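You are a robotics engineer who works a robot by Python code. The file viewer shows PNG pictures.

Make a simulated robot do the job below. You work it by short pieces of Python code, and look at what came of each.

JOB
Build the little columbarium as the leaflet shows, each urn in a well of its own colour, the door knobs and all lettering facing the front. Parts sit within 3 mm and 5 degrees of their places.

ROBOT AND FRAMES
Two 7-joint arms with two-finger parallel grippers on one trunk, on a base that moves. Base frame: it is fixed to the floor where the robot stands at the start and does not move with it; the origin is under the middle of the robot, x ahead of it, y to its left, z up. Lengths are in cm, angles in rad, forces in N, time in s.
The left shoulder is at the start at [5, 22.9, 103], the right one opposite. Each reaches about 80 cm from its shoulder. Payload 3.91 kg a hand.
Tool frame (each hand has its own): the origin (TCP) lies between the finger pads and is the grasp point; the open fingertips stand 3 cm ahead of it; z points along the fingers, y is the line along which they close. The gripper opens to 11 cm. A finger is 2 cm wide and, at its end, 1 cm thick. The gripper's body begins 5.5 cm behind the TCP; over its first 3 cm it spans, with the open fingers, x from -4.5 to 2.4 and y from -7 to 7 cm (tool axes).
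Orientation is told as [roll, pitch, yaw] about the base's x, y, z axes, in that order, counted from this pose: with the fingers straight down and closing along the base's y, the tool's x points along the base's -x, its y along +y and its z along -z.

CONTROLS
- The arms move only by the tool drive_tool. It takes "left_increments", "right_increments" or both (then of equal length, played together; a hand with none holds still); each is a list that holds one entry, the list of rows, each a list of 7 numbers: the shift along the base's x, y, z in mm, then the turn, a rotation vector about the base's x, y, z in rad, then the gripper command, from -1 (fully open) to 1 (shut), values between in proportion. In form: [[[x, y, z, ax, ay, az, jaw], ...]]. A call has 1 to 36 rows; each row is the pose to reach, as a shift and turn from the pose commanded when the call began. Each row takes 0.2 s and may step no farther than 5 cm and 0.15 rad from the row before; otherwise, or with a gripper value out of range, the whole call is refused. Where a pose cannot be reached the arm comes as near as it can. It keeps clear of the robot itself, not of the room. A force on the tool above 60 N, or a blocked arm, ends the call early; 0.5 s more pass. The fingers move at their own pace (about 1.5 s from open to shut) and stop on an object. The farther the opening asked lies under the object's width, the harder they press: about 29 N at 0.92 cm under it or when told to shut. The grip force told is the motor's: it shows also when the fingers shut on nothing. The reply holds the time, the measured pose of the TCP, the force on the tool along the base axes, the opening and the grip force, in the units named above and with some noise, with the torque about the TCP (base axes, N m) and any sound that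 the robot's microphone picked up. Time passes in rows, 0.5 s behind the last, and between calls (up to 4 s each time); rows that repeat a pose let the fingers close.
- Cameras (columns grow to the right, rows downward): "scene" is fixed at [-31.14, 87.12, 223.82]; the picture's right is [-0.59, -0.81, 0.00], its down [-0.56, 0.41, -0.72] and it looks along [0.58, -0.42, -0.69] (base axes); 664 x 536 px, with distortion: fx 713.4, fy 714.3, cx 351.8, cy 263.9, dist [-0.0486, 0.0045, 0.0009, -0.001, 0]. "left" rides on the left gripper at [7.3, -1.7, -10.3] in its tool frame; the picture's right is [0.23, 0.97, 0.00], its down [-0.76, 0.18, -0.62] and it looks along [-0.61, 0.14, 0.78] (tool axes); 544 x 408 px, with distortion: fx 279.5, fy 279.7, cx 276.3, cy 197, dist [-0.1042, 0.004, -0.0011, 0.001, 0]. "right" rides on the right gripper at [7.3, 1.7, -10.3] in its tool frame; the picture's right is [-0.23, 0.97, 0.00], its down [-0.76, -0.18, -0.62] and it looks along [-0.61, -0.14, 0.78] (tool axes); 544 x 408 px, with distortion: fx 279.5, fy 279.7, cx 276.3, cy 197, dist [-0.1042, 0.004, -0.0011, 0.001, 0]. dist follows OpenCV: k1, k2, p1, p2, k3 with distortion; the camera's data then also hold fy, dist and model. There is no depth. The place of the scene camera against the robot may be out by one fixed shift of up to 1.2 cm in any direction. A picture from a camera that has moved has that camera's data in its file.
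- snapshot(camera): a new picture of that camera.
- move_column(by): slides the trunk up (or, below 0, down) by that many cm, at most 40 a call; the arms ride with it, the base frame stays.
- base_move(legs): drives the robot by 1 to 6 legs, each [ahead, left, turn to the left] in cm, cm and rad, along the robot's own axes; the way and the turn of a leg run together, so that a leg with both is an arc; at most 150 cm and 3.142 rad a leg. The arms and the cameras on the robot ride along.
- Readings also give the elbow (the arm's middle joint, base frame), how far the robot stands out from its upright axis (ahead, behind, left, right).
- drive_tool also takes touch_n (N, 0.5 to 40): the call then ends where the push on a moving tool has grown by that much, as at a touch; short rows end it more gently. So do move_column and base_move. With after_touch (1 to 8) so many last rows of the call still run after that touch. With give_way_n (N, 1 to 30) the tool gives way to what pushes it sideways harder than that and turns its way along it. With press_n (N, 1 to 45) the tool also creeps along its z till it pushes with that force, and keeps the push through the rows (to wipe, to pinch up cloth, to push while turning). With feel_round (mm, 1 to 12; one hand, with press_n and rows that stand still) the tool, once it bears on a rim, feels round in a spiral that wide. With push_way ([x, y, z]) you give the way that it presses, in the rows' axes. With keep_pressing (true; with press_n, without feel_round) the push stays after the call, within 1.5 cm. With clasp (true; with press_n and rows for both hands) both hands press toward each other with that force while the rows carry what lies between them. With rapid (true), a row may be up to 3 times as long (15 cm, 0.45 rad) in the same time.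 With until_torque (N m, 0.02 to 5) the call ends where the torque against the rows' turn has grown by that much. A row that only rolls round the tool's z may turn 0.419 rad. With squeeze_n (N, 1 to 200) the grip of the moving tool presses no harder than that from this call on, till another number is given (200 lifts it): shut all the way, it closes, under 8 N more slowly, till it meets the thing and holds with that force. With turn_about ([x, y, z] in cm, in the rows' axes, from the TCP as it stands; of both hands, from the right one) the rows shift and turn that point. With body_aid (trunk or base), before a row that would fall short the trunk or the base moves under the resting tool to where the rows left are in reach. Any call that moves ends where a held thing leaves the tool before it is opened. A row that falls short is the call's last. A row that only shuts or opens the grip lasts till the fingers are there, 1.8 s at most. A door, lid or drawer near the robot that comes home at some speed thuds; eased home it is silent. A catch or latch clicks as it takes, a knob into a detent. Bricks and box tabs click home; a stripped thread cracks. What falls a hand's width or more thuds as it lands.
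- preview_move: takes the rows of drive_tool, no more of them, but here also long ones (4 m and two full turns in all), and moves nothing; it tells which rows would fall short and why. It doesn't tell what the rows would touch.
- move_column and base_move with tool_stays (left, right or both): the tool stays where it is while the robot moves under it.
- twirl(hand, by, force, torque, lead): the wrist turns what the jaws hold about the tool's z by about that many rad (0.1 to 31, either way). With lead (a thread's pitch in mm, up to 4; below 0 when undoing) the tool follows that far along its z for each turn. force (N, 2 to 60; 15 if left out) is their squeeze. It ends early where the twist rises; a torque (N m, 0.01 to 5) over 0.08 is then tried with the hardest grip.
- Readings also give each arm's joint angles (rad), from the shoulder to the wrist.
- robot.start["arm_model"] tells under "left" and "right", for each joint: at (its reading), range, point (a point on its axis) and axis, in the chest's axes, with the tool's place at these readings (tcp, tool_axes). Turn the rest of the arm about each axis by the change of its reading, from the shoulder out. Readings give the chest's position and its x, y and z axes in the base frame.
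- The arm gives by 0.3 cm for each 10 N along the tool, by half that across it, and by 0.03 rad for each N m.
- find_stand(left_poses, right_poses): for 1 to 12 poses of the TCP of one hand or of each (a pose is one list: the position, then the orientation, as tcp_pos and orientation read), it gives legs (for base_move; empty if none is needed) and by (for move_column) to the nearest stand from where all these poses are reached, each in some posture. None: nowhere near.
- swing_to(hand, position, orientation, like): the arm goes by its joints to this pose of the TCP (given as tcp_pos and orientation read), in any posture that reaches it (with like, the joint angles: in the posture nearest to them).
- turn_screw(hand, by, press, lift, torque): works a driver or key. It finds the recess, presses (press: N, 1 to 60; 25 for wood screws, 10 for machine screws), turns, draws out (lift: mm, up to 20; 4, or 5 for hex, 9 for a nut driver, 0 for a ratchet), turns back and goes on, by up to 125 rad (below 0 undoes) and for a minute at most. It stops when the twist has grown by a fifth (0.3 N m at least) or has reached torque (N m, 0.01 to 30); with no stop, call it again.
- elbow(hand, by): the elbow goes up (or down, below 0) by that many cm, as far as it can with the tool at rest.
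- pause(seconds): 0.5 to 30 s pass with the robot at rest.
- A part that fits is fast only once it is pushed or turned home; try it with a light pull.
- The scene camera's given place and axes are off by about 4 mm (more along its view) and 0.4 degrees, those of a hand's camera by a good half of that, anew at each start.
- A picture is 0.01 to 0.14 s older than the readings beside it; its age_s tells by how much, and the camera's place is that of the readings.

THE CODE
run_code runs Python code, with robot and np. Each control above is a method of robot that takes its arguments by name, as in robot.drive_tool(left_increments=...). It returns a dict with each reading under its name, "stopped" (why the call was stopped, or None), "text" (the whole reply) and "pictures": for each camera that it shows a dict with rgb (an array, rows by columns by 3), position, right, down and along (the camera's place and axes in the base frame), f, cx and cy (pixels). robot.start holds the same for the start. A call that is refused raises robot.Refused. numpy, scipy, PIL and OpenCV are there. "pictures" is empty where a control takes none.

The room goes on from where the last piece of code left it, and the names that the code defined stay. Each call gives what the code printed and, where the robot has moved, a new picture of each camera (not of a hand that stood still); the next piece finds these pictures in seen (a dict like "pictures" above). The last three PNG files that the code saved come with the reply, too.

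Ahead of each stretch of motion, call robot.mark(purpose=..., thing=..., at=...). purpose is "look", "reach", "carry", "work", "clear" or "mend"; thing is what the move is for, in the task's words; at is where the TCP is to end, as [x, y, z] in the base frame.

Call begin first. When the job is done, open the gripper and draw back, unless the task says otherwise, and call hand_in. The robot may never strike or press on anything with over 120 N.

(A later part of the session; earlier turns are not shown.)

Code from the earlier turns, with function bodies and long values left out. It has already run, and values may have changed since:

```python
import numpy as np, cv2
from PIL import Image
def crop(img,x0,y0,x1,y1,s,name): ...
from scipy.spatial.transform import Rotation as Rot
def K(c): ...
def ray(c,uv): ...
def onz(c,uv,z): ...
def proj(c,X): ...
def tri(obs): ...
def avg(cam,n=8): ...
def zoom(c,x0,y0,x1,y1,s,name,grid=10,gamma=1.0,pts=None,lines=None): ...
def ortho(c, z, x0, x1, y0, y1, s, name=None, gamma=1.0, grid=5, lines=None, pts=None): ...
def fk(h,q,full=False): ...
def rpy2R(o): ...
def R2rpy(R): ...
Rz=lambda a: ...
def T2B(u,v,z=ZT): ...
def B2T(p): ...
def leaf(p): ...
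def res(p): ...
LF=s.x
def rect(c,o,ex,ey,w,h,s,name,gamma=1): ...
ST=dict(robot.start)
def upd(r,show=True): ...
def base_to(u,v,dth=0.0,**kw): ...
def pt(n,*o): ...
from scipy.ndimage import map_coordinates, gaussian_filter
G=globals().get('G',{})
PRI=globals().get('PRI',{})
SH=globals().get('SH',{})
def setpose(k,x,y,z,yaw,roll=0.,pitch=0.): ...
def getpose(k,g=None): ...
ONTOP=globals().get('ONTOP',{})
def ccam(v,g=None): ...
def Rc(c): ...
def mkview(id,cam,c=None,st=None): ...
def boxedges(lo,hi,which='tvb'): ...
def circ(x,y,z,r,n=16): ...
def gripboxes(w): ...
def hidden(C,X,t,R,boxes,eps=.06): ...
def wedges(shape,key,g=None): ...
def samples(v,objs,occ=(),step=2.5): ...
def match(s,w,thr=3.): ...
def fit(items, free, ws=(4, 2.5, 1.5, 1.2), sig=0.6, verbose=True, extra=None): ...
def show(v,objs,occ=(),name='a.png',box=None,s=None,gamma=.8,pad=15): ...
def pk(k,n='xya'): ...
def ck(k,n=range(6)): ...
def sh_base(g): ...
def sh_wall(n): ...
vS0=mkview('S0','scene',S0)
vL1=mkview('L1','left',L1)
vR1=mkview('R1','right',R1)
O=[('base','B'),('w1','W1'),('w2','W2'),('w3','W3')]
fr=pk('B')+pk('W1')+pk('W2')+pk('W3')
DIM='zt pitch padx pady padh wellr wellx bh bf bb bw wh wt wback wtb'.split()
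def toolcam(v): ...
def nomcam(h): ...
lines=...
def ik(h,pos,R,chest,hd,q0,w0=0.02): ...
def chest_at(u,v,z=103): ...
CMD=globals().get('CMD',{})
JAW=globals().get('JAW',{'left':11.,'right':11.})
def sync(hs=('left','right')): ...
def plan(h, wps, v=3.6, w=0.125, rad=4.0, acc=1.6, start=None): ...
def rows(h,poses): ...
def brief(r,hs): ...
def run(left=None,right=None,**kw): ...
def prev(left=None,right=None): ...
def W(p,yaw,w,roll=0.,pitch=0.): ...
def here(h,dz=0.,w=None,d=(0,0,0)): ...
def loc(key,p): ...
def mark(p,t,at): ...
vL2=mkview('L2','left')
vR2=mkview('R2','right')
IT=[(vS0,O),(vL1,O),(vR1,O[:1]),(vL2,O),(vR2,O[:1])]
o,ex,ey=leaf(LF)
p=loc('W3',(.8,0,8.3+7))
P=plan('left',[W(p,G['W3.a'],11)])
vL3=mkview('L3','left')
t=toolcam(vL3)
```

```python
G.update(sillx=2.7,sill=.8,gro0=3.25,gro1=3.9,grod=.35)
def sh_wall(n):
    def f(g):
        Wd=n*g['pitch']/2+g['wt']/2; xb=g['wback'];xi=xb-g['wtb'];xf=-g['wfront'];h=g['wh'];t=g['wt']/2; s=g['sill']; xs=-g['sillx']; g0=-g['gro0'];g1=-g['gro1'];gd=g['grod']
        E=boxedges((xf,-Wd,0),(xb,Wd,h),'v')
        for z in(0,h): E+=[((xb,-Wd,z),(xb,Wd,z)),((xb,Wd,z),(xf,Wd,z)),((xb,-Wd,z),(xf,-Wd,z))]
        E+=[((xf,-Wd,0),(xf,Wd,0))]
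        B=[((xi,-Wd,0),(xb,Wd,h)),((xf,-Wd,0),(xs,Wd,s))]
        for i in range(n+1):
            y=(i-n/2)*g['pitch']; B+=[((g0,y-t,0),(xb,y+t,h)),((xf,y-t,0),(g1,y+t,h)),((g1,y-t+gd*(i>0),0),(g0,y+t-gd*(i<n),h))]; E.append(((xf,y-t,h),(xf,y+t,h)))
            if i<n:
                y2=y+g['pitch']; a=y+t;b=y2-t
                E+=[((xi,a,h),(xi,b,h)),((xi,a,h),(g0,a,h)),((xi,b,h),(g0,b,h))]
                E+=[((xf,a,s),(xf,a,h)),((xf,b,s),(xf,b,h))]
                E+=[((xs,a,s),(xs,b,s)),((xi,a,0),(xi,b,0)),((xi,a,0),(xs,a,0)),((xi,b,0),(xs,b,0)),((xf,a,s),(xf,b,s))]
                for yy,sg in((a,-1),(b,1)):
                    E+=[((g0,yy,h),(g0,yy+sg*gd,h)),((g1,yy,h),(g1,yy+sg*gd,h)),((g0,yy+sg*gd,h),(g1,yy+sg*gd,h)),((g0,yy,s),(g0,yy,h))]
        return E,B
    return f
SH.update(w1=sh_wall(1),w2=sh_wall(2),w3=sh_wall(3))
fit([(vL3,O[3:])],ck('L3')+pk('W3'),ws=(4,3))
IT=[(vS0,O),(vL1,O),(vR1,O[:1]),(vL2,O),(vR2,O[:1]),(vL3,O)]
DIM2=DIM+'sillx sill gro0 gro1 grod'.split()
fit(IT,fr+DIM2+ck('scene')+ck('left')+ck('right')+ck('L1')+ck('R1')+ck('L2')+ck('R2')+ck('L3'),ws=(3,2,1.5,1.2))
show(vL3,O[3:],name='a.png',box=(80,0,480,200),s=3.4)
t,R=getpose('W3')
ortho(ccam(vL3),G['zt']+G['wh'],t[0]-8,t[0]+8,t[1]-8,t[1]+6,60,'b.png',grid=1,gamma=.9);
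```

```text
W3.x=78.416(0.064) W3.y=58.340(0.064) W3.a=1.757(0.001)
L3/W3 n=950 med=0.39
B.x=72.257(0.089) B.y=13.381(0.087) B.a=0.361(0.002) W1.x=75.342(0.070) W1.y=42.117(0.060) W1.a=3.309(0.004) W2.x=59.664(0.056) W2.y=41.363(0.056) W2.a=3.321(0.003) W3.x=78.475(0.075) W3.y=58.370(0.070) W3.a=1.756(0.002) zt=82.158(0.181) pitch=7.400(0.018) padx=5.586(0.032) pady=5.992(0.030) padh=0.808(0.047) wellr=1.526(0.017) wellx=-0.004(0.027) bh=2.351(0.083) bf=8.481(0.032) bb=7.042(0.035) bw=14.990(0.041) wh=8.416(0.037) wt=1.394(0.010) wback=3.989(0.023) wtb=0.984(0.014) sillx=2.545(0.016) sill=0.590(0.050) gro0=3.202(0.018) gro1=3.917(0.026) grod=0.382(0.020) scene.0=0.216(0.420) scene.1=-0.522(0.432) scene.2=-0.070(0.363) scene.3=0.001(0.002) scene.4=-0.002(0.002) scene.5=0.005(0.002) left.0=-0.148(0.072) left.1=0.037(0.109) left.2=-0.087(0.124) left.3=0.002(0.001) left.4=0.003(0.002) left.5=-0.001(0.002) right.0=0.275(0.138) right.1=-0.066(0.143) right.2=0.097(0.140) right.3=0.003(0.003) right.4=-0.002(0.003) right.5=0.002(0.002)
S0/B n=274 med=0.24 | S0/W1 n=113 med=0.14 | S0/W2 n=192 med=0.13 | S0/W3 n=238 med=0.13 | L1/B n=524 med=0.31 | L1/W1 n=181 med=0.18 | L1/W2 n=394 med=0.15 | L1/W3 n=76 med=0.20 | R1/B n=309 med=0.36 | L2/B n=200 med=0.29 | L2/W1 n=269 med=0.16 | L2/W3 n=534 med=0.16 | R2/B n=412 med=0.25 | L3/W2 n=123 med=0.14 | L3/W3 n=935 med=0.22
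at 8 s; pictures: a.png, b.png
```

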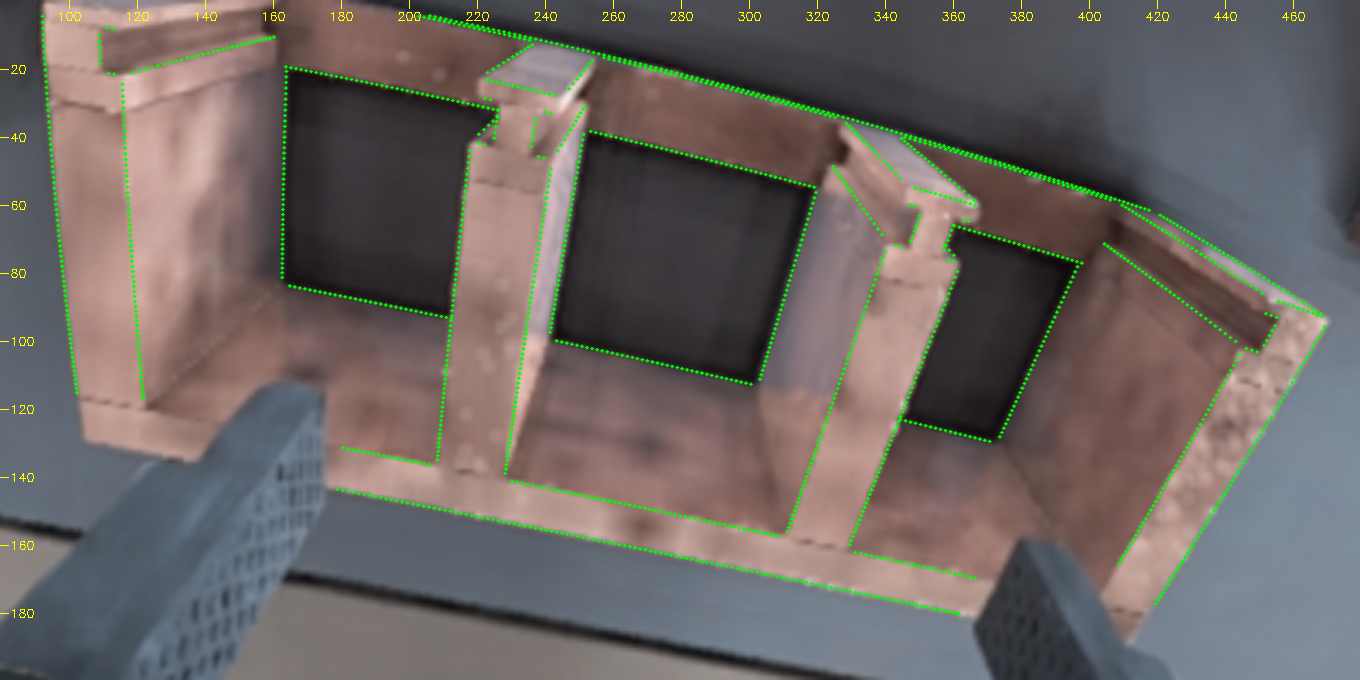

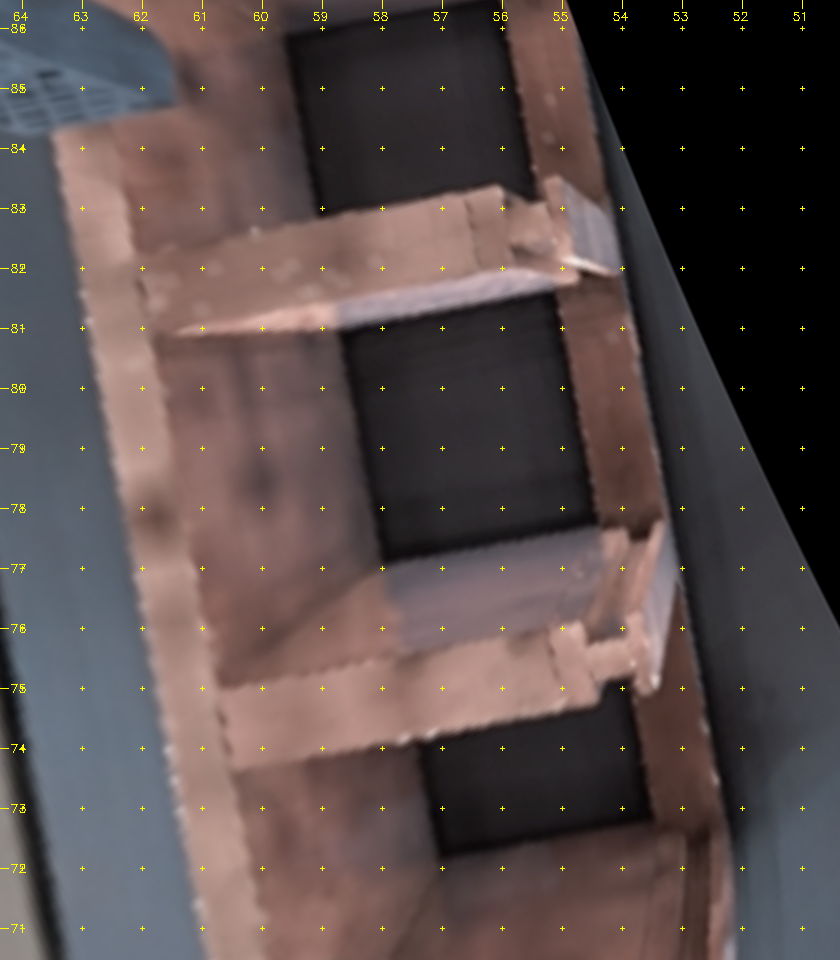

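```python
p=loc('W3',(.7,0,G['wh']-.5)); 
off=np.array(ST['left_tcp_pos'])-CMD['left'][:3]
mark('reach','three-niche wall',p)
P=plan('left',[W(p+np.array([0,.1,0]),G['W3.a'],11,roll=0.003)],v=2.5)
c=P[-1].copy(); c[6]=7.5
run(left=np.r_[P,[c]])
vL4=mkview('L4','left')
show(vL4,O[3:],name='a.png',box=(0,0,544,300),s=2.5)
```

```text
t=9.9 left tcp=[78.39, 59.14, 89.9] o=[0.01, -0.003, 1.757] F=[0.9, 0.7, -0.3] T=[0.01, -0.01, 0.05] w=8.79 gf=28.9 q=[2.152, 1.552, -1.965, 1.857, -1.504, 1.754, -0.991] elb=[50.64, 68.73, 103.58] chest=[38.5, 15.54, 102.88]
   meas-cmd [ 0.044 -0.018 -0.174  0.002  0.007  0.001]
   >> left joints allow a turn about the tool's z of: [1.92, -3.84]
at 10 s; pictures: scene, left, a.png
```

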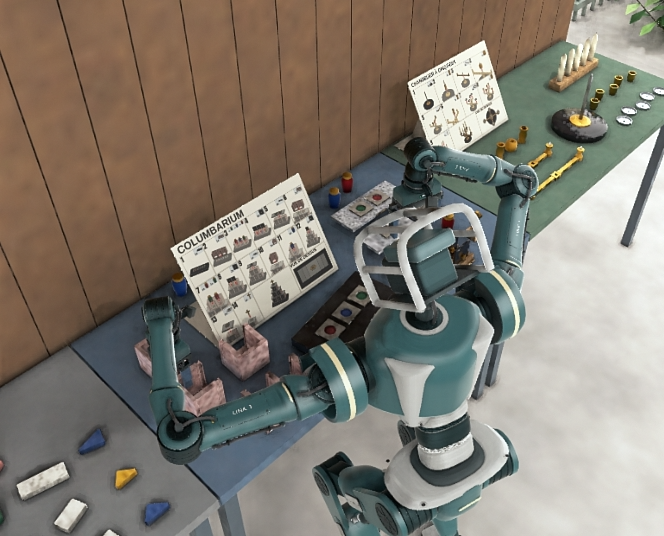

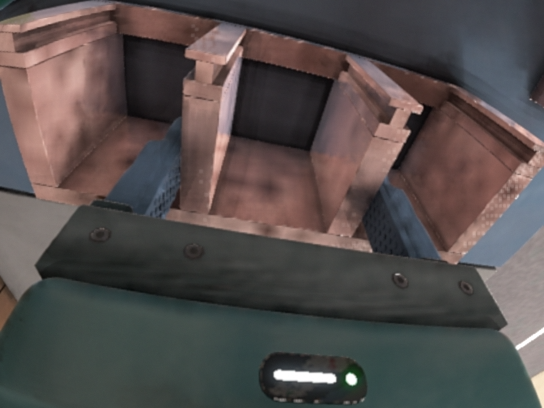

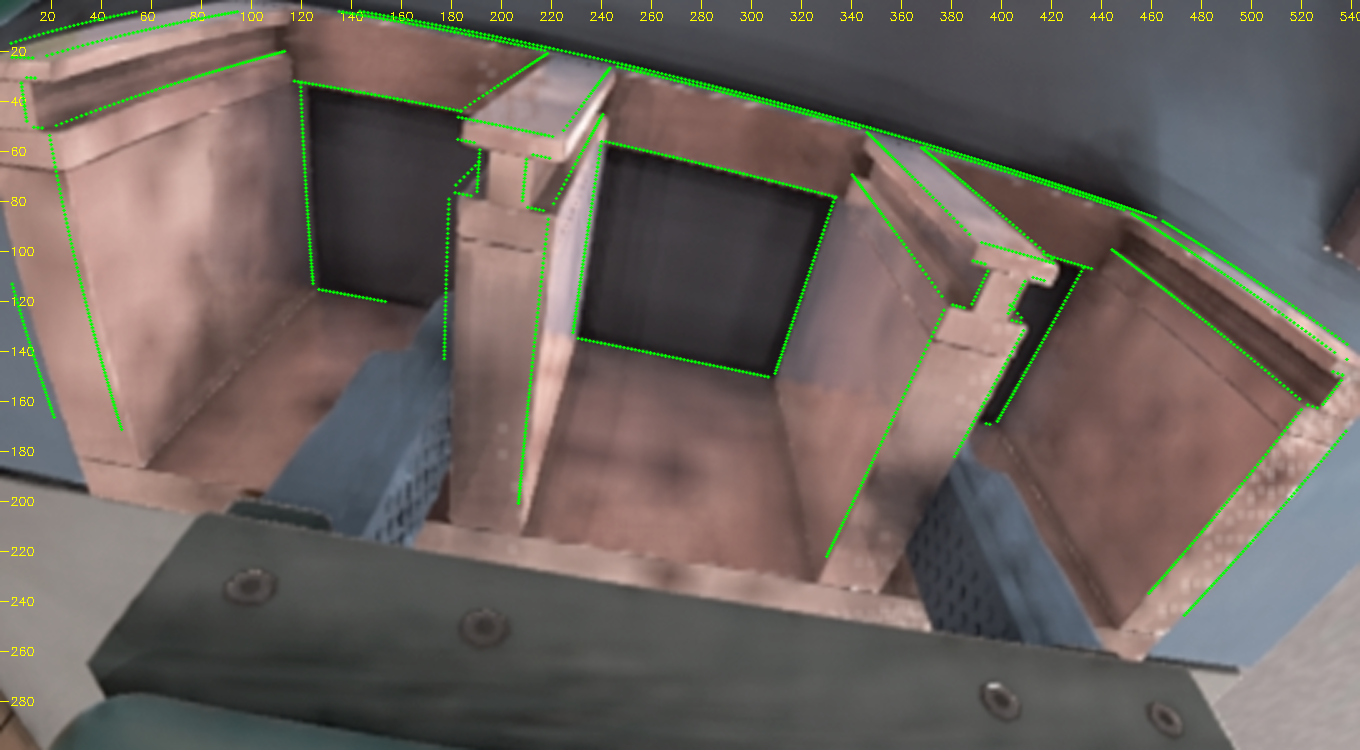

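```python
setpose('W3g',*[G['W3.'+c] for c in 'xyza']); ONTOP['W3g']=ONTOP['W3']
fit([(vL4,[('w3','W3g')])],ck('L4'),ws=(8,5,3))
IT.append((vL4,[('w3','W3g')]))
VW=ck('L1')+ck('R1')+ck('L2')+ck('R2')+ck('L3')+ck('L4')
for c in 'xya': PRI['W3g.'+c]=(G['W3.'+c],.15 if c!='a' else .01)
fit(IT,fr+pk('W3g')+DIM2+ck('scene')+ck('left')+ck('right')+VW,ws=(3,2,1.5))
print([round(G[k],4) for k in ck('L4')],[round(G[k],4) for k in ck('L3')])
show(vL4,[('w3','W3g')],name='a.png',box=(0,0,544,300),s=2.5)
for v in (vL1,vL2,vL3,vL4): t=toolcam(v); print(t['position'],t['along'],t['right'])
def intool(v,key):
    t,R=getpose(key); return (t-v['tcp'])@v['Rt'],v['Rt'].T@R
print(intool(vL4,'W3g'))
```

```text
L4/W3g n=1164 med=0.38
B.x=72.269(0.085) B.y=13.321(0.079) B.a=0.360(0.002) W1.x=75.371(0.065) W1.y=42.095(0.058) W1.a=3.308(0.004) W2.x=59.660(0.054) W2.y=41.337(0.055) W2.a=3.322(0.003) W3.x=78.513(0.070) W3.y=58.372(0.066) W3.a=1.756(0.002) W3g.x=78.403(0.078) W3g.y=58.415(0.076) W3g.a=1.756(0.002) zt=82.076(0.171) pitch=7.405(0.016) padx=5.592(0.031) pady=5.998(0.029) padh=0.823(0.047) wellr=1.529(0.017) wellx=-0.003(0.027) bh=2.380(0.081) bf=8.493(0.031) bb=7.055(0.035) bw=15.007(0.039) wh=8.450(0.028) wt=1.386(0.007) wback=3.990(0.020) wtb=0.978(0.014) sillx=2.530(0.012) sill=0.515(0.045) gro0=3.203(0.009) gro1=3.931(0.014) grod=0.385(0.010) scene.0=0.257(0.420) scene.1=-0.544(0.432) scene.2=-0.277(0.333) scene.3=0.001(0.002) scene.4=-0.002(0.002) scene.5=0.005(0.002) left.0=-0.169(0.063) left.1=0.006(0.106) left.2=-0.103(0.123) left.3=0.003(0.001) left.4=0.004(0.001) left.5=-0.000(0.002) right.0=0.235(0.133) right.1=-0.052(0.142) right.2=0.110(0.140) right.3=0.003(0.003) right.4=-0.001(0.003) right.5=0.002(0.002)
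S0/B n=277 med=0.25 | S0/W1 n=110 med=0.16 | S0/W2 n=192 med=0.15 | S0/W3 n=239 med=0.15 | L1/B n=530 med=0.36 | L1/W1 n=182 med=0.21 | L1/W2 n=395 med=0.16 | L1/W3 n=82 med=0.25 | R1/B n=323 med=0.38 | L2/B n=202 med=0.30 | L2/W1 n=271 med=0.17 | L2/W3 n=560 med=0.22 | R2/B n=420 med=0.27 | L3/W2 n=130 med=0.24 | L3/W3 n=945 med=0.23 | L4/W3g n=1182 med=0.27
[-0.0073, 0.0218, -0.045, 0.0005, -0.0, -0.0001] [-0.0028, 0.0085, 0.0027, 0.0002, 0.0007, 0.0011]
[  7.528  -1.803 -10.512] [-0.61   0.137  0.781] [0.224 0.974 0.004]
[  7.481  -1.921 -10.509] [-0.61  0.14  0.78] [0.225 0.974 0.001]
[  7.29   -1.761 -10.392] [-0.611  0.139  0.78 ] [0.224 0.974 0.002]
[  7.25   -1.637 -10.62 ] [-0.609  0.136  0.782] [0.224 0.975 0.005]
(array([0.739, 0.043, 7.823]), array([[-1.   , -0.001, -0.003],
       [-0.001,  1.   ,  0.01 ],
       [ 0.003,  0.01 , -1.   ]]))
at 10 s; pictures: a.png
```

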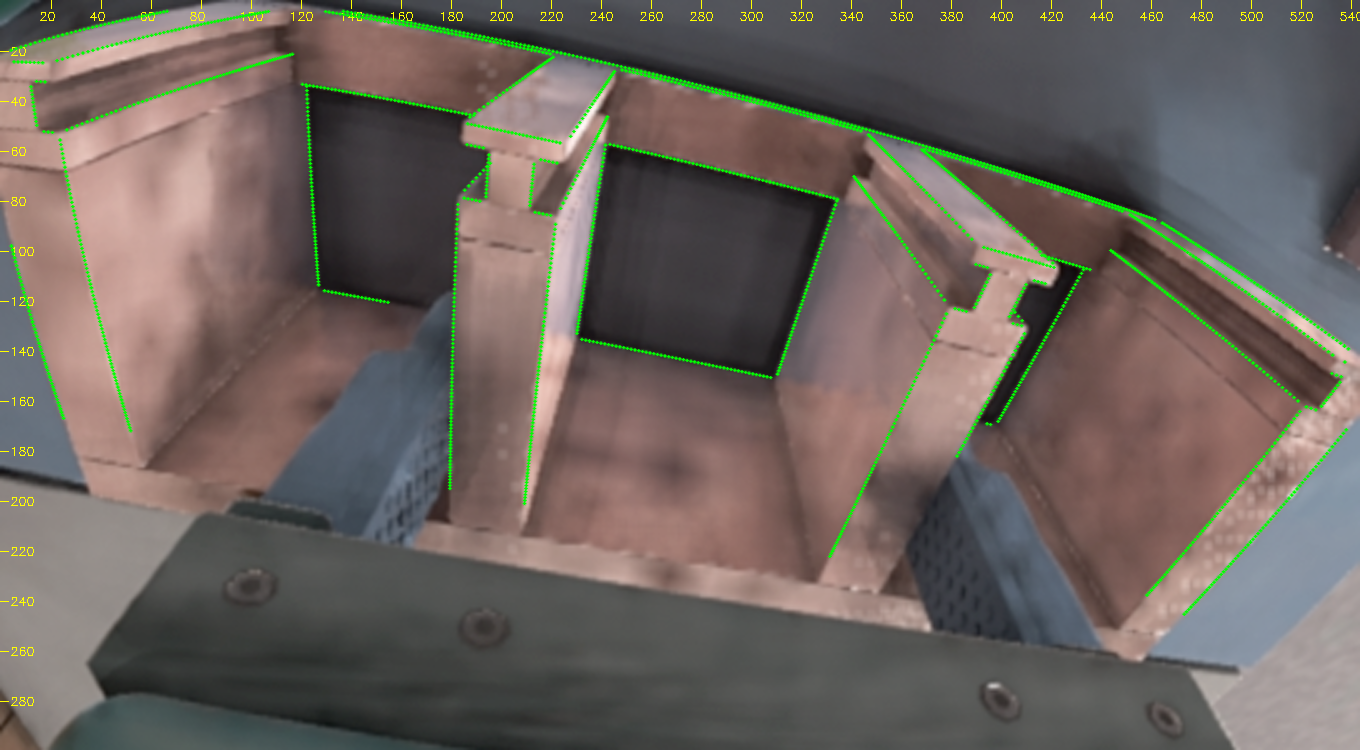

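```python
print({k:[round(G[x],3) for x in ck(k)] for k in('L1','L2','R1','R2')})
AB=G['B.a']
hov=loc('B',(-.24+.74,0,G['bh']+G['padh']+1.1+7.85))
z=CMD['left'][2]
up=here('left',dz=12); up[3:5]=0
mid=W(T2B(17,27,z+12),.95,7.5)
top=W(np.r_[hov[:2],z+11],AB,7.5)
PL=plan('left',[up,mid,top,W(hov,AB,7.5)],rad=[3,8,4],v=3.3,w=.11)
ur=T2B(18,-43.7,100)
PR=plan('right',[W(T2B(14,-32,108),-.3,7),W(ur,-.35,5)],v=2.5)
prev(left=PL,right=PR)
mark('carry','three-niche wall',hov)
r=run(left=PL,right=PR)
vL5=mkview('L5','left');vR3=mkview('R3','right')
```

```text
{'L1': [0.018, -0.043, 0.009, -0.0, -0.001, -0.001], 'L2': [-0.023, 0.014, 0.024, 0.0, 0.001, -0.0], 'R1': [0.005, -0.05, -0.017, -0.001, -0.0, 0.001], 'R2': [0.016, 0.045, 0.027, 0.001, 0.0, -0.001]}
21 rows: every row is in reach
t=15.0 left tcp=[72.71, 13.27, 94.15] o=[0.006, -0.001, 0.363] F=[0.3, -0.4, -15.6] T=[0.01, 0.03, 0.02] w=8.78 gf=29.5 q=[2.133, 0.29, -1.796, 1.922, -1.073, 1.361, -1.18] elb=[71.94, 42.73, 118.56] chest=[38.53, 15.67, 102.94]
   meas-cmd [-0.027 -0.228 -0.079  0.006  0.001  0.003]
t=15.0 right tcp=[83.65, -32.4, 99.94] o=[-0.002, 0.001, -0.345] F=[0.8, -0.3, 0.0] T=[-0.02, -0.03, 0.01] w=5.1 gf=0.0 q=[2.162, 1.026, -1.95, 1.276, -1.326, 1.789, -2.662] elb=[54.74, -34.27, 111.84] chest=[38.53, 15.67, 102.94]
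   meas-cmd [-0.102 -0.005 -0.06  -0.002  0.002  0.005]
   >> left joints allow a turn about the tool's z of: [1.92, -4.363]
   >> right joints allow a turn about the tool's z of: [5.76, -0.349]
at 15 s; pictures: scene, right, left
```

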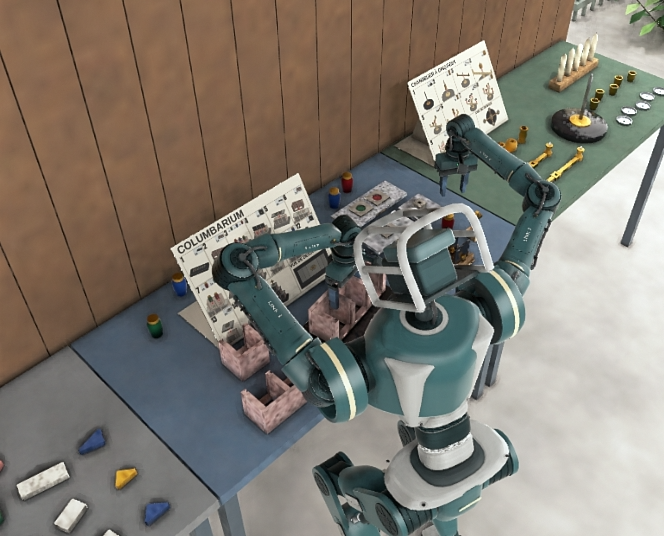

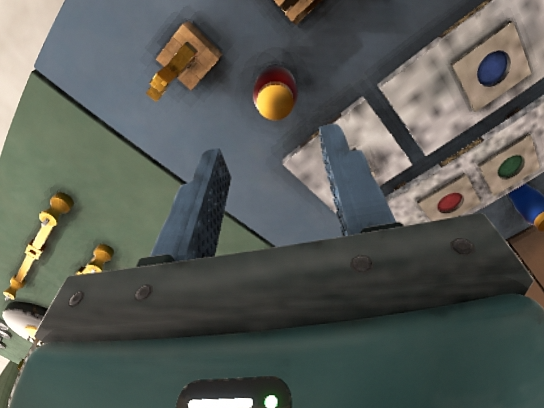

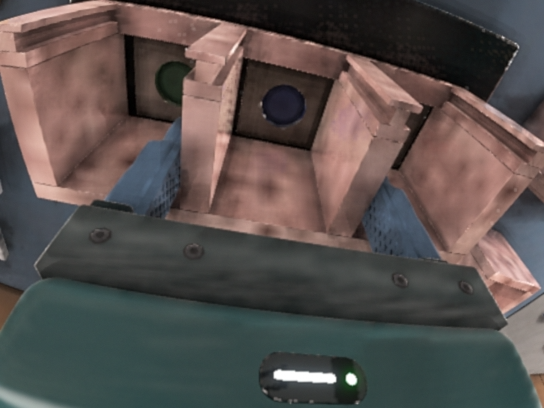

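```python
def sethold(key,v,rel):
    t=v['tcp']+v['Rt']@rel[0]; R=v['Rt']@rel[1]; e=Rot.from_matrix(R).as_euler('xyz'); setpose(key,*t,e[2],e[0],e[1])
def incam(v,key):
    c=ccam(v); t,R=getpose(key); return c['R']@(t-c['position']),c['R']@R
def fromcam(key,v,rel):
    c=ccam(v); t=c['position']+c['R'].T@rel[0]; R=c['R'].T@rel[1]; e=Rot.from_matrix(R).as_euler('xyz'); setpose(key,*t,e[2],e[0],e[1])
fromcam('H',vL5,incam(vL4,'W3g'))
fit([(vL5,[('w3','H')])],pk('H','xyzarp'),ws=(3,2,1.5))
OO=[('w3','H'),('base','B')]
fit([(vL5,OO)],pk('H','xyzarp')+ck('L5'),ws=(3,2,1.5))
print([round(G[k],4) for k in ck('L5')])
def rel(a,b):
    ta,Ra=getpose(a);tb,Rb=getpose(b); return (ta-tb)@Rb,Rot.from_matrix(Rb.T@Ra).as_rotvec()
print(rel('H','B'))
show(vL5,OO,name='a.png',box=(100,0,544,200),s=3,gamma=.55)
zoom(vL5,110,20,350,165,5.6,'b.png',gamma=.55)
```

```text
H.x=72.002(0.005) H.y=12.925(0.004) H.z=86.187(0.006) H.a=0.363(0.000) H.r=0.001(0.001) H.p=0.001(0.001)
L5/H n=1161 med=0.25
H.x=71.972(0.014) H.y=12.904(0.013) H.z=86.063(0.026) H.a=0.364(0.001) H.r=0.000(0.001) H.p=0.002(0.001)
L5/H n=1177 med=0.25 | L5/B n=255 med=0.35
[0.0006, -0.0967, 0.0771, -0.0005, -0.0004, 0.0013]
(array([-0.425, -0.285,  3.987]), array([0.   , 0.002, 0.004]))
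at 15 s; pictures: a.png, b.png
```

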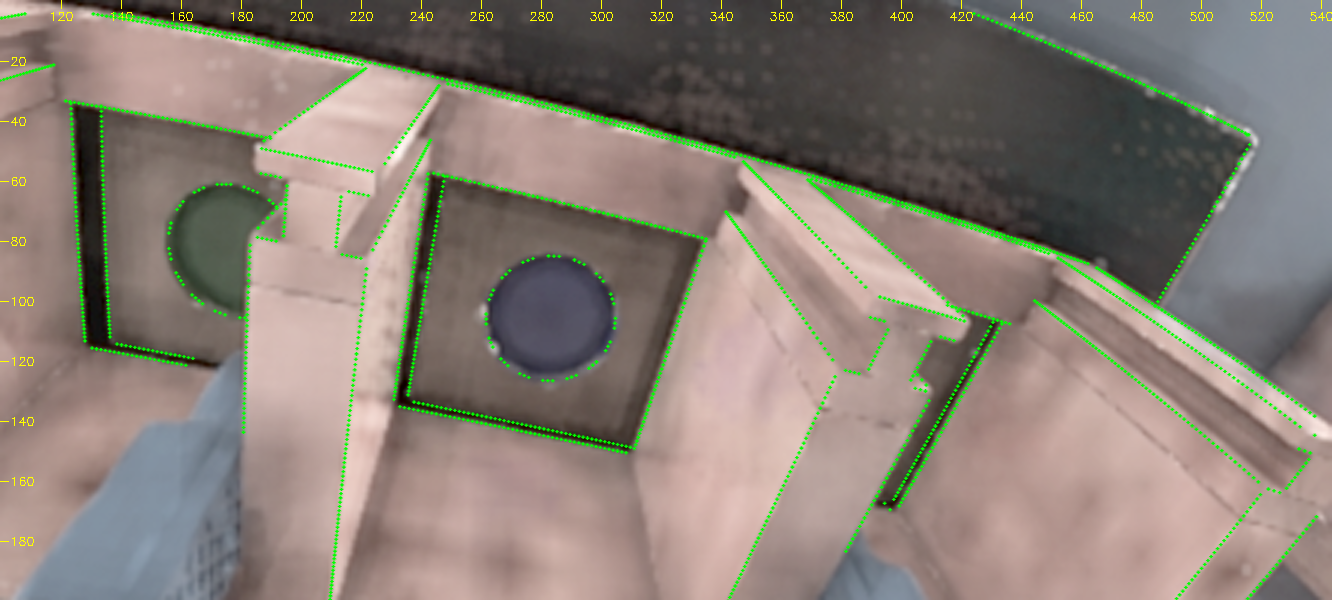

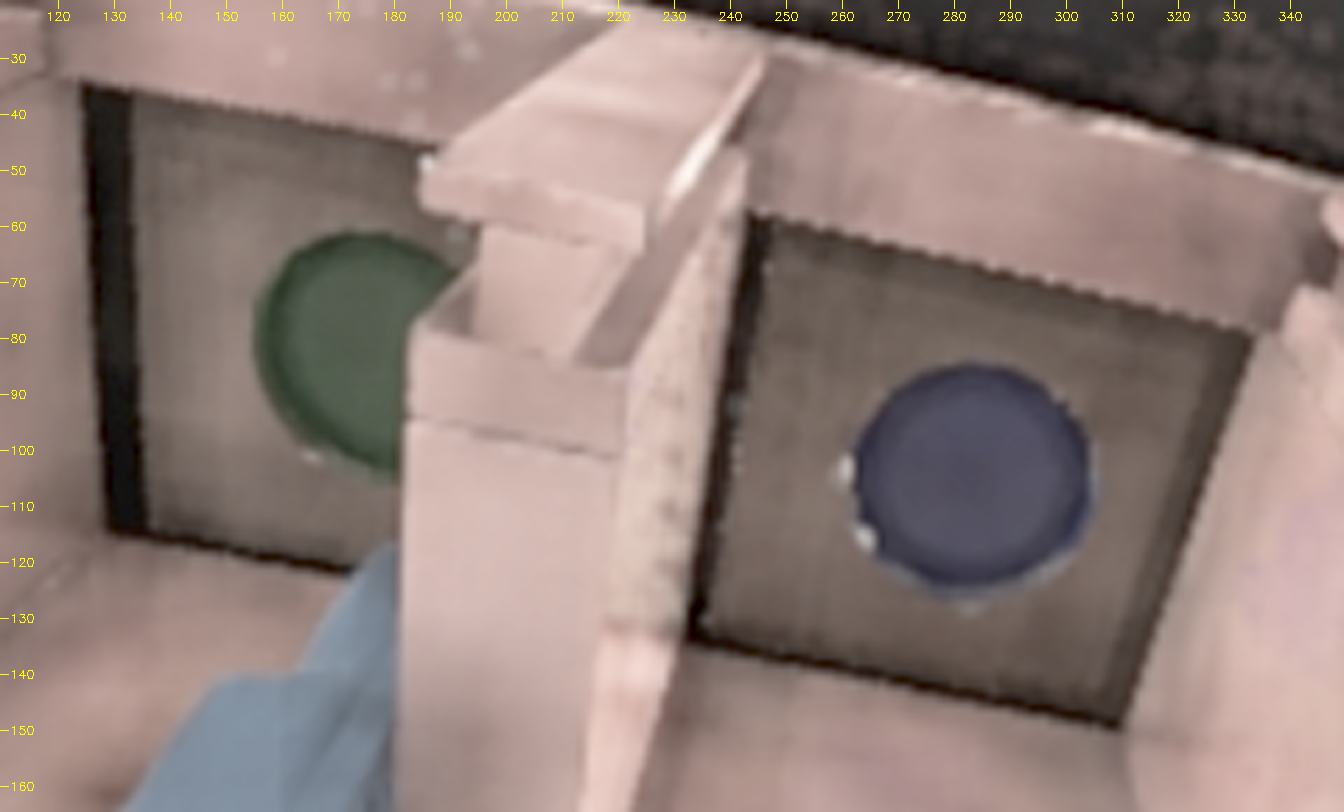

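```python
def corr(h,key,tgt,R_t,v):
    # TCP command that brings the held thing (key) to pose tgt,R_t
    t,R=getpose(key); dR=R_t@R.T; tcp=v['tcp']
    p=CMD[h][:3]+(tgt+dR@(tcp-t)-tcp); o=R2rpy(dR@rpy2R(CMD[h][3:6])); o[2]+=2*np.pi*np.round((CMD[h][5]-o[2])/(2*np.pi))
    return np.r_[p,o,JAW[h]]
def down(h,goal,first,over,step=.3):
    # to the goal's x,y and turn at 'first' cm above it, then straight down to 'over' below it
    a=goal.copy(); a[2]+=first; P=list(plan(h,[a],v=1.5,acc=1.))
    n=int(np.ceil((first+over)/step))
    for i in range(1,n+1): b=a.copy(); b[2]-=(first+over)*i/n; P.append(b)
    return np.array(P)
goal=corr('left','H',loc('B',(-.24,0,G['bh'])),getpose('B')[1],vL5); print(goal-here('left'))
mark('carry','three-niche wall',goal)
r=run(left=down('left',goal,1.2,.7),touch_n=12)
print('z vs goal',ST['left_tcp_pos'][2]-goal[2])
vL6=mkview('L6','left')
fromcam('H6',vL6,incam(vL5,'H'));OO=[('w3','H6'),('base','B')]
fit([(vL6,OO)],pk('H6','xyzarp')+ck('L6'),ws=(3,2,1.5)); print(rel('H6','B'),[round(G[k],4) for k in ck('L6')])
show(vL6,OO,name='a.png',box=(100,0,544,200),s=3,gamma=.55)
```

```text
[ 0.059  0.327 -1.606 -0.    -0.002 -0.004  0.   ]
t=17.2 left tcp=[72.73, 13.67, 93.05] o=[0.002, 0.0, 0.36] F=[2.3, -3.5, -11.0] T=[-0.04, 0.07, 0.07] w=8.78 gf=29.2 q=[2.117, 0.302, -1.815, 1.946, -1.101, 1.335, -1.176] elb=[71.79, 43.07, 118.18] chest=[38.56, 15.52, 102.93]
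   meas-cmd [-0.065 -0.155  1.126  0.002  0.003  0.003]
STOPPED: stopped in row 8 (left hand): the force on the tool changed by as much as was asked; the commanded pose now lies on the row's line, as far along as the tool got
   >> left joints allow a turn about the tool's z of: [1.92, -4.538]
   >> stopped in row 8 (left hand): the force on the tool changed by as much as was asked; the commanded pose now lies on the row's line, as far along as the tool got
z vs goal 0.42635331748941496
H6.x=72.011(0.014) H6.y=13.325(0.017) H6.z=84.941(0.033) H6.a=0.361(0.001) H6.r=-0.003(0.001) H6.p=0.001(0.001)
L6/H6 n=1036 med=0.31 | L6/B n=223 med=0.48
(array([-0.24 ,  0.094,  2.865]), array([-0.003,  0.001,  0.001])) [-0.0205, -0.0474, 0.0811, -0.0, 0.0005, 0.0007]
at 17 s; pictures: scene, left, a.png
```

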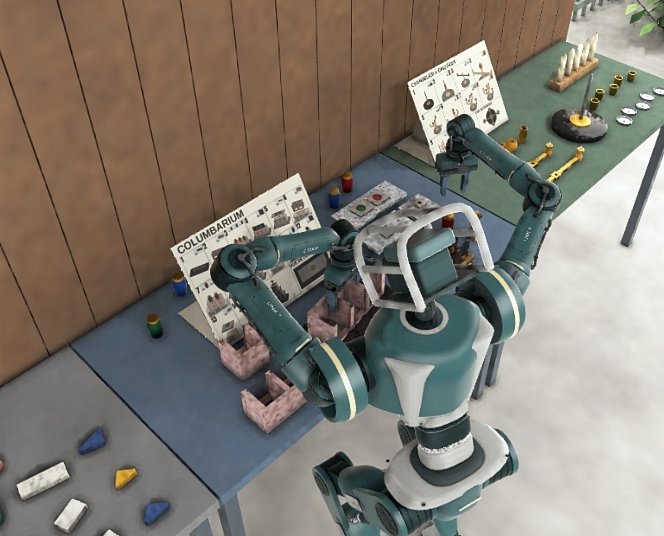

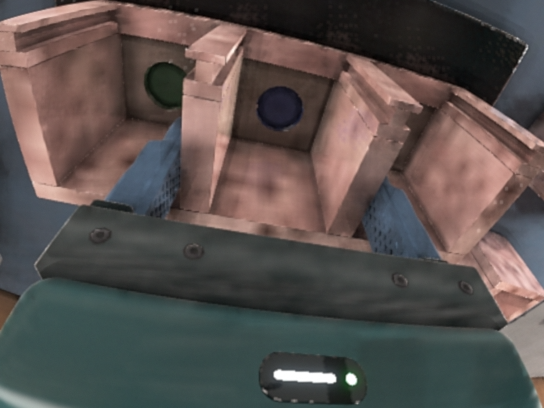

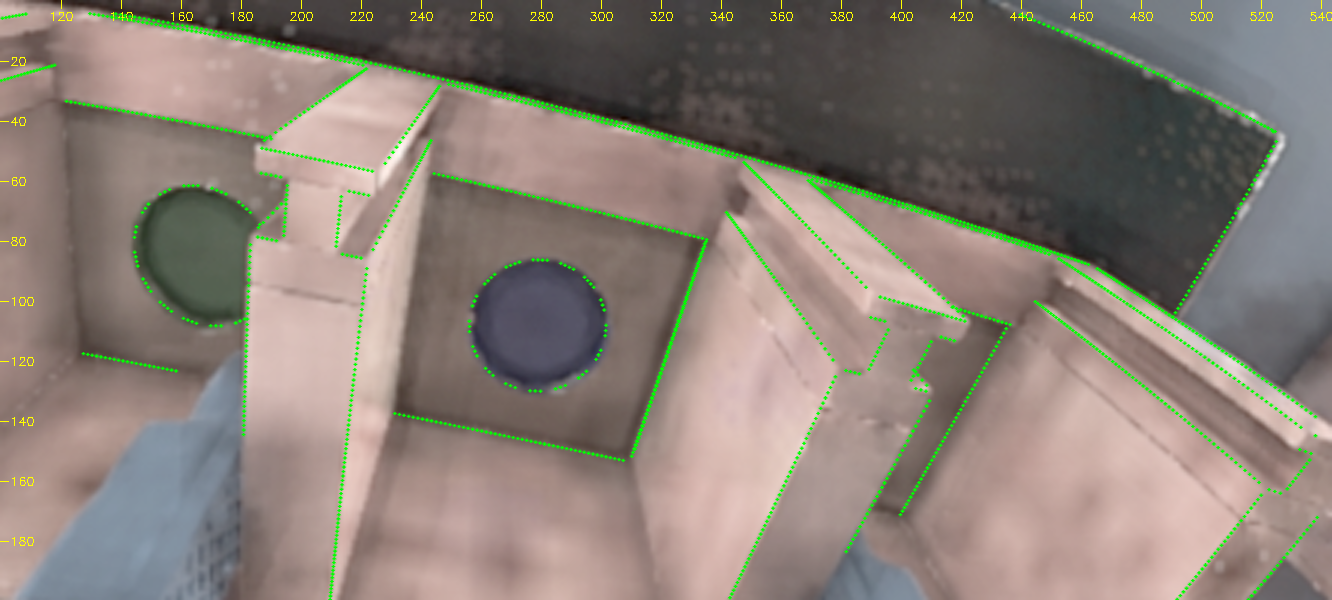

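```python
RB=getpose('B')[1]
P=[here('left',dz=-dz,d=RB@np.array([0,-.1,0])) for dz in (.1,.3,.5,.7,.9,1.1)]
r=run(left=P,touch_n=13)
vL7=mkview('L7','left')
fromcam('H7',vL7,incam(vL5,'H'));OO=[('w3','H7'),('base','B')]
fit([(vL7,OO)],pk('H7','xyzarp')+ck('L7'),ws=(3,2,1.5)); print(rel('H7','B'),[round(G[k],4) for k in ck('L7')])
show(vL7,OO,name='a.png',box=(100,0,544,200),s=3,gamma=.55)
```

```text
t=18.6 left tcp=[72.72, 13.65, 93.05] o=[0.001, 0.0, 0.357] F=[0.5, 0.9, -11.7] T=[0.2, 0.15, -0.03] w=8.78 gf=29.5 q=[2.115, 0.3, -1.813, 1.944, -1.101, 1.337, -1.175] elb=[71.79, 43.07, 118.18] chest=[38.56, 15.55, 102.93]
   meas-cmd [-0.045  0.074  1.1   -0.001 -0.    -0.003]
STOPPED: stopped in row 4 (left hand): the force on the tool changed by as much as was asked; the commanded pose now lies on the row's line, as far along as the tool got
   >> left joints allow a turn about the tool's z of: [1.92, -4.538]
   >> stopped in row 4 (left hand): the force on the tool changed by as much as was asked; the commanded pose now lies on the row's line, as far along as the tool got
H7.x=72.007(0.013) H7.y=13.310(0.016) H7.z=84.944(0.031) H7.a=0.361(0.001) H7.r=-0.003(0.001) H7.p=0.000(0.001)
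L7/H7 n=1037 med=0.31 | L7/B n=230 med=0.40
(array([-0.248,  0.082,  2.868]), array([-0.003,  0.   ,  0.   ])) [-0.0221, -0.0398, 0.0796, 0.0, 0.0004, 0.0009]
at 19 s; pictures: scene, a.png
```

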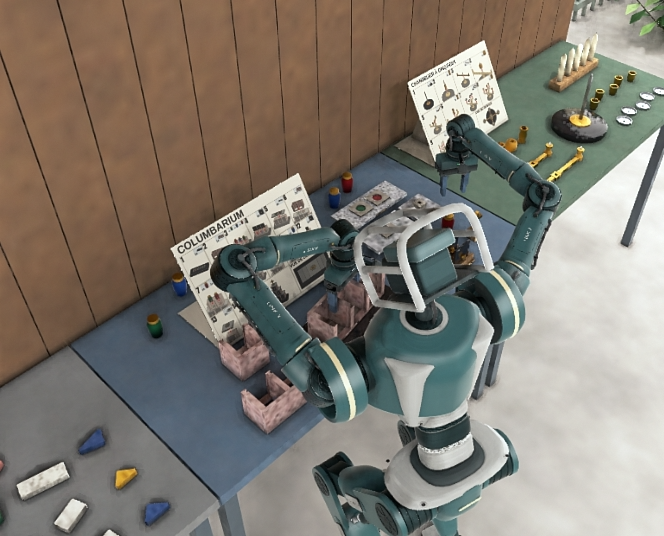

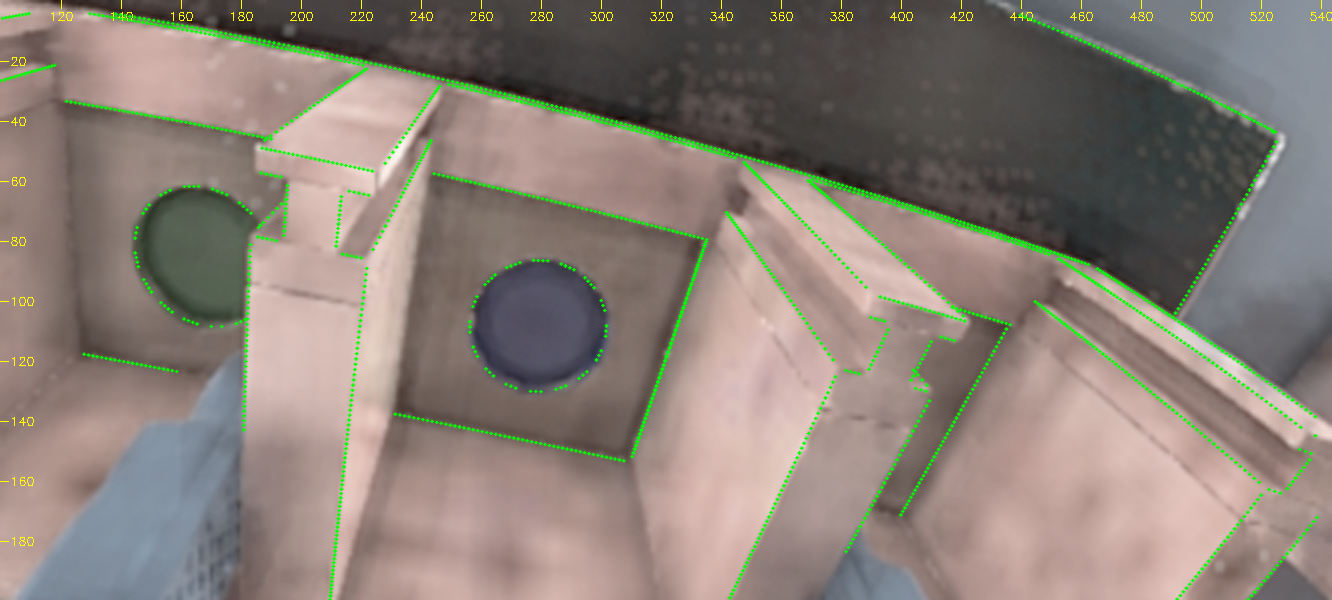

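```python
def orthoB(v,key,z,x0,x1,y0,y1,s,gamma=.6,grid=1):
    t,R=getpose(key); c=ccam(v)
    im=rect(c,t+R@np.array([x0,y1,z]),-R[:,1],R[:,0],y1-y0,x1-x0,s,None,gamma)
    if grid:
        for x in np.arange(np.ceil(x0),x1,grid):
            cv2.putText(im,'%g'%x,(2,int((x1-x)*s)+4),0,.4,(255,255,0),1)
            for y in np.arange(np.ceil(y0),y1,grid): cv2.drawMarker(im,(int(round((y1-y)*s)),int(round((x1-x)*s))),(255,255,0),cv2.MARKER_CROSS,4,1)
        for y in np.arange(np.ceil(y0),y1,grid): cv2.putText(im,'%g'%y,(int((y1-y)*s)-6,12),0,.4,(255,255,0),1)
    return im
Image.fromarray(np.vstack([orthoB(v,'B',3.0,-4,4,-12,12,52) for v in (vL5,vL7)])).save('a.png')
Image.fromarray(np.vstack([orthoB(v,'B',3.0,-4,4,-12,12,45) for v in (vL1,vR2,vL2)])).save('b.png')
vS3=mkview('S3','scene'); zoom(vS3,280,270,380,380,10,'c.png',gamma=.7)
```

```text
at 19 s; pictures: a.png, b.png, c.png
```

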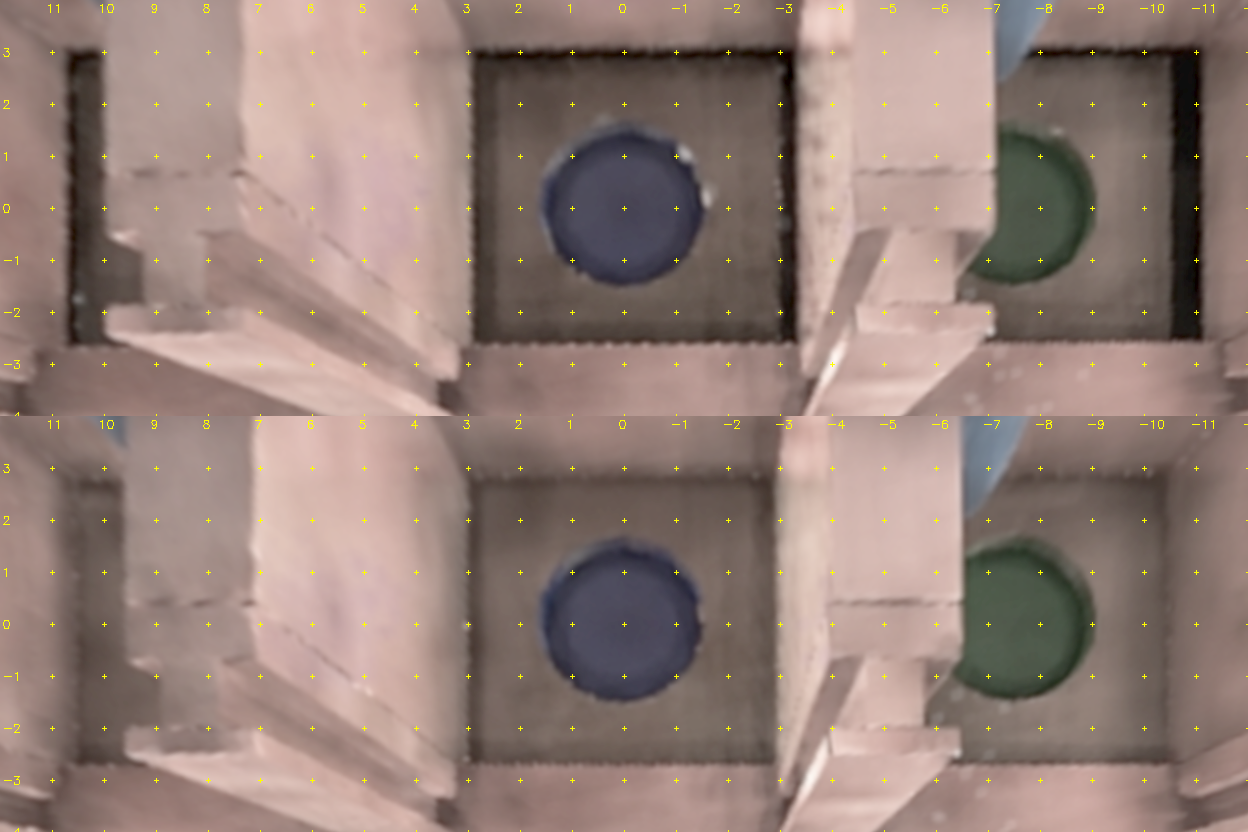

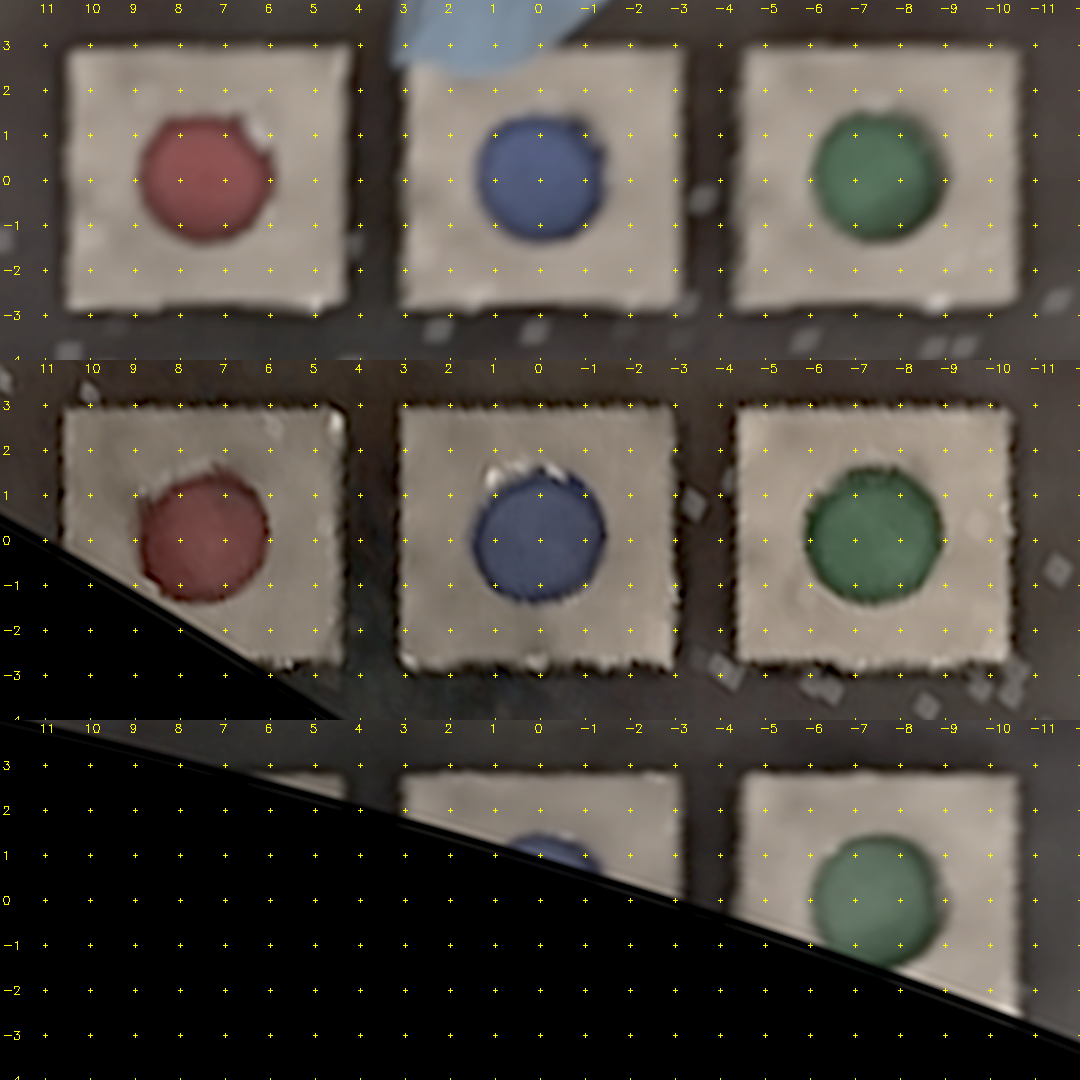

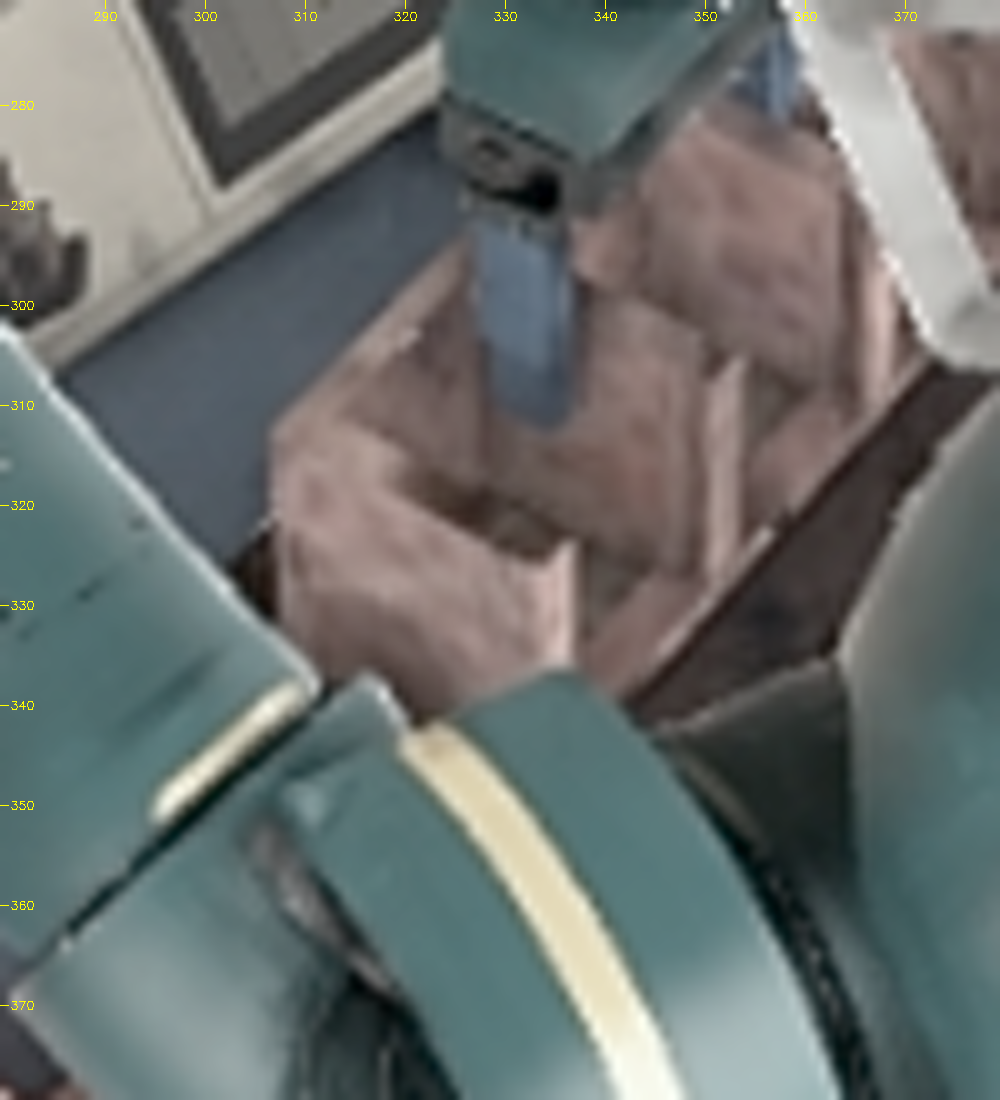

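```python
import matplotlib
matplotlib.use('Agg'); import matplotlib.pyplot as plt
fig,ax=plt.subplots(2,3,figsize=(15,9)); ax=ax.ravel()
xi=G['wback']-G['wtb']; zz=np.linspace(-.8,1.4,111)
lines=[('back mid',lambda s:(xi,s*2)),('back right',lambda s:(xi,-9.2+s*.7)),('right outer',lambda s:(s*1.5,-10.41)),('left outer',lambda s:(s*.8,10.41)),('mid left',lambda s:(s*1.5,3.01))]
for a,(n,f) in zip(ax,lines):
    for v,k in((vL4,'W3g'),(vL5,'H'),(vL7,'H7')):
        c=ccam(v);pr=0
        for s in np.linspace(-1,1,15):
            uv=proj(c,[loc(k,f(s)+(z,)) for z in zz]); pr=pr+np.stack([map_coordinates(v['rgb'][...,i].astype(float),[uv[:,1],uv[:,0]],order=1) for i in (0,1)])/15
        a.plot(zz,pr[0],label=v['id'])
    a.set_title(n);a.grid();a.legend()
plt.tight_layout();plt.savefig('a.png',dpi=80)
```

```text
Traceback (most recent call last):
  File "code28", line 2, in <module>
    import matplotlib
ModuleNotFoundError: No module named 'matplotlib'
at 19 s; pictures: none, as the robot has not moved
```

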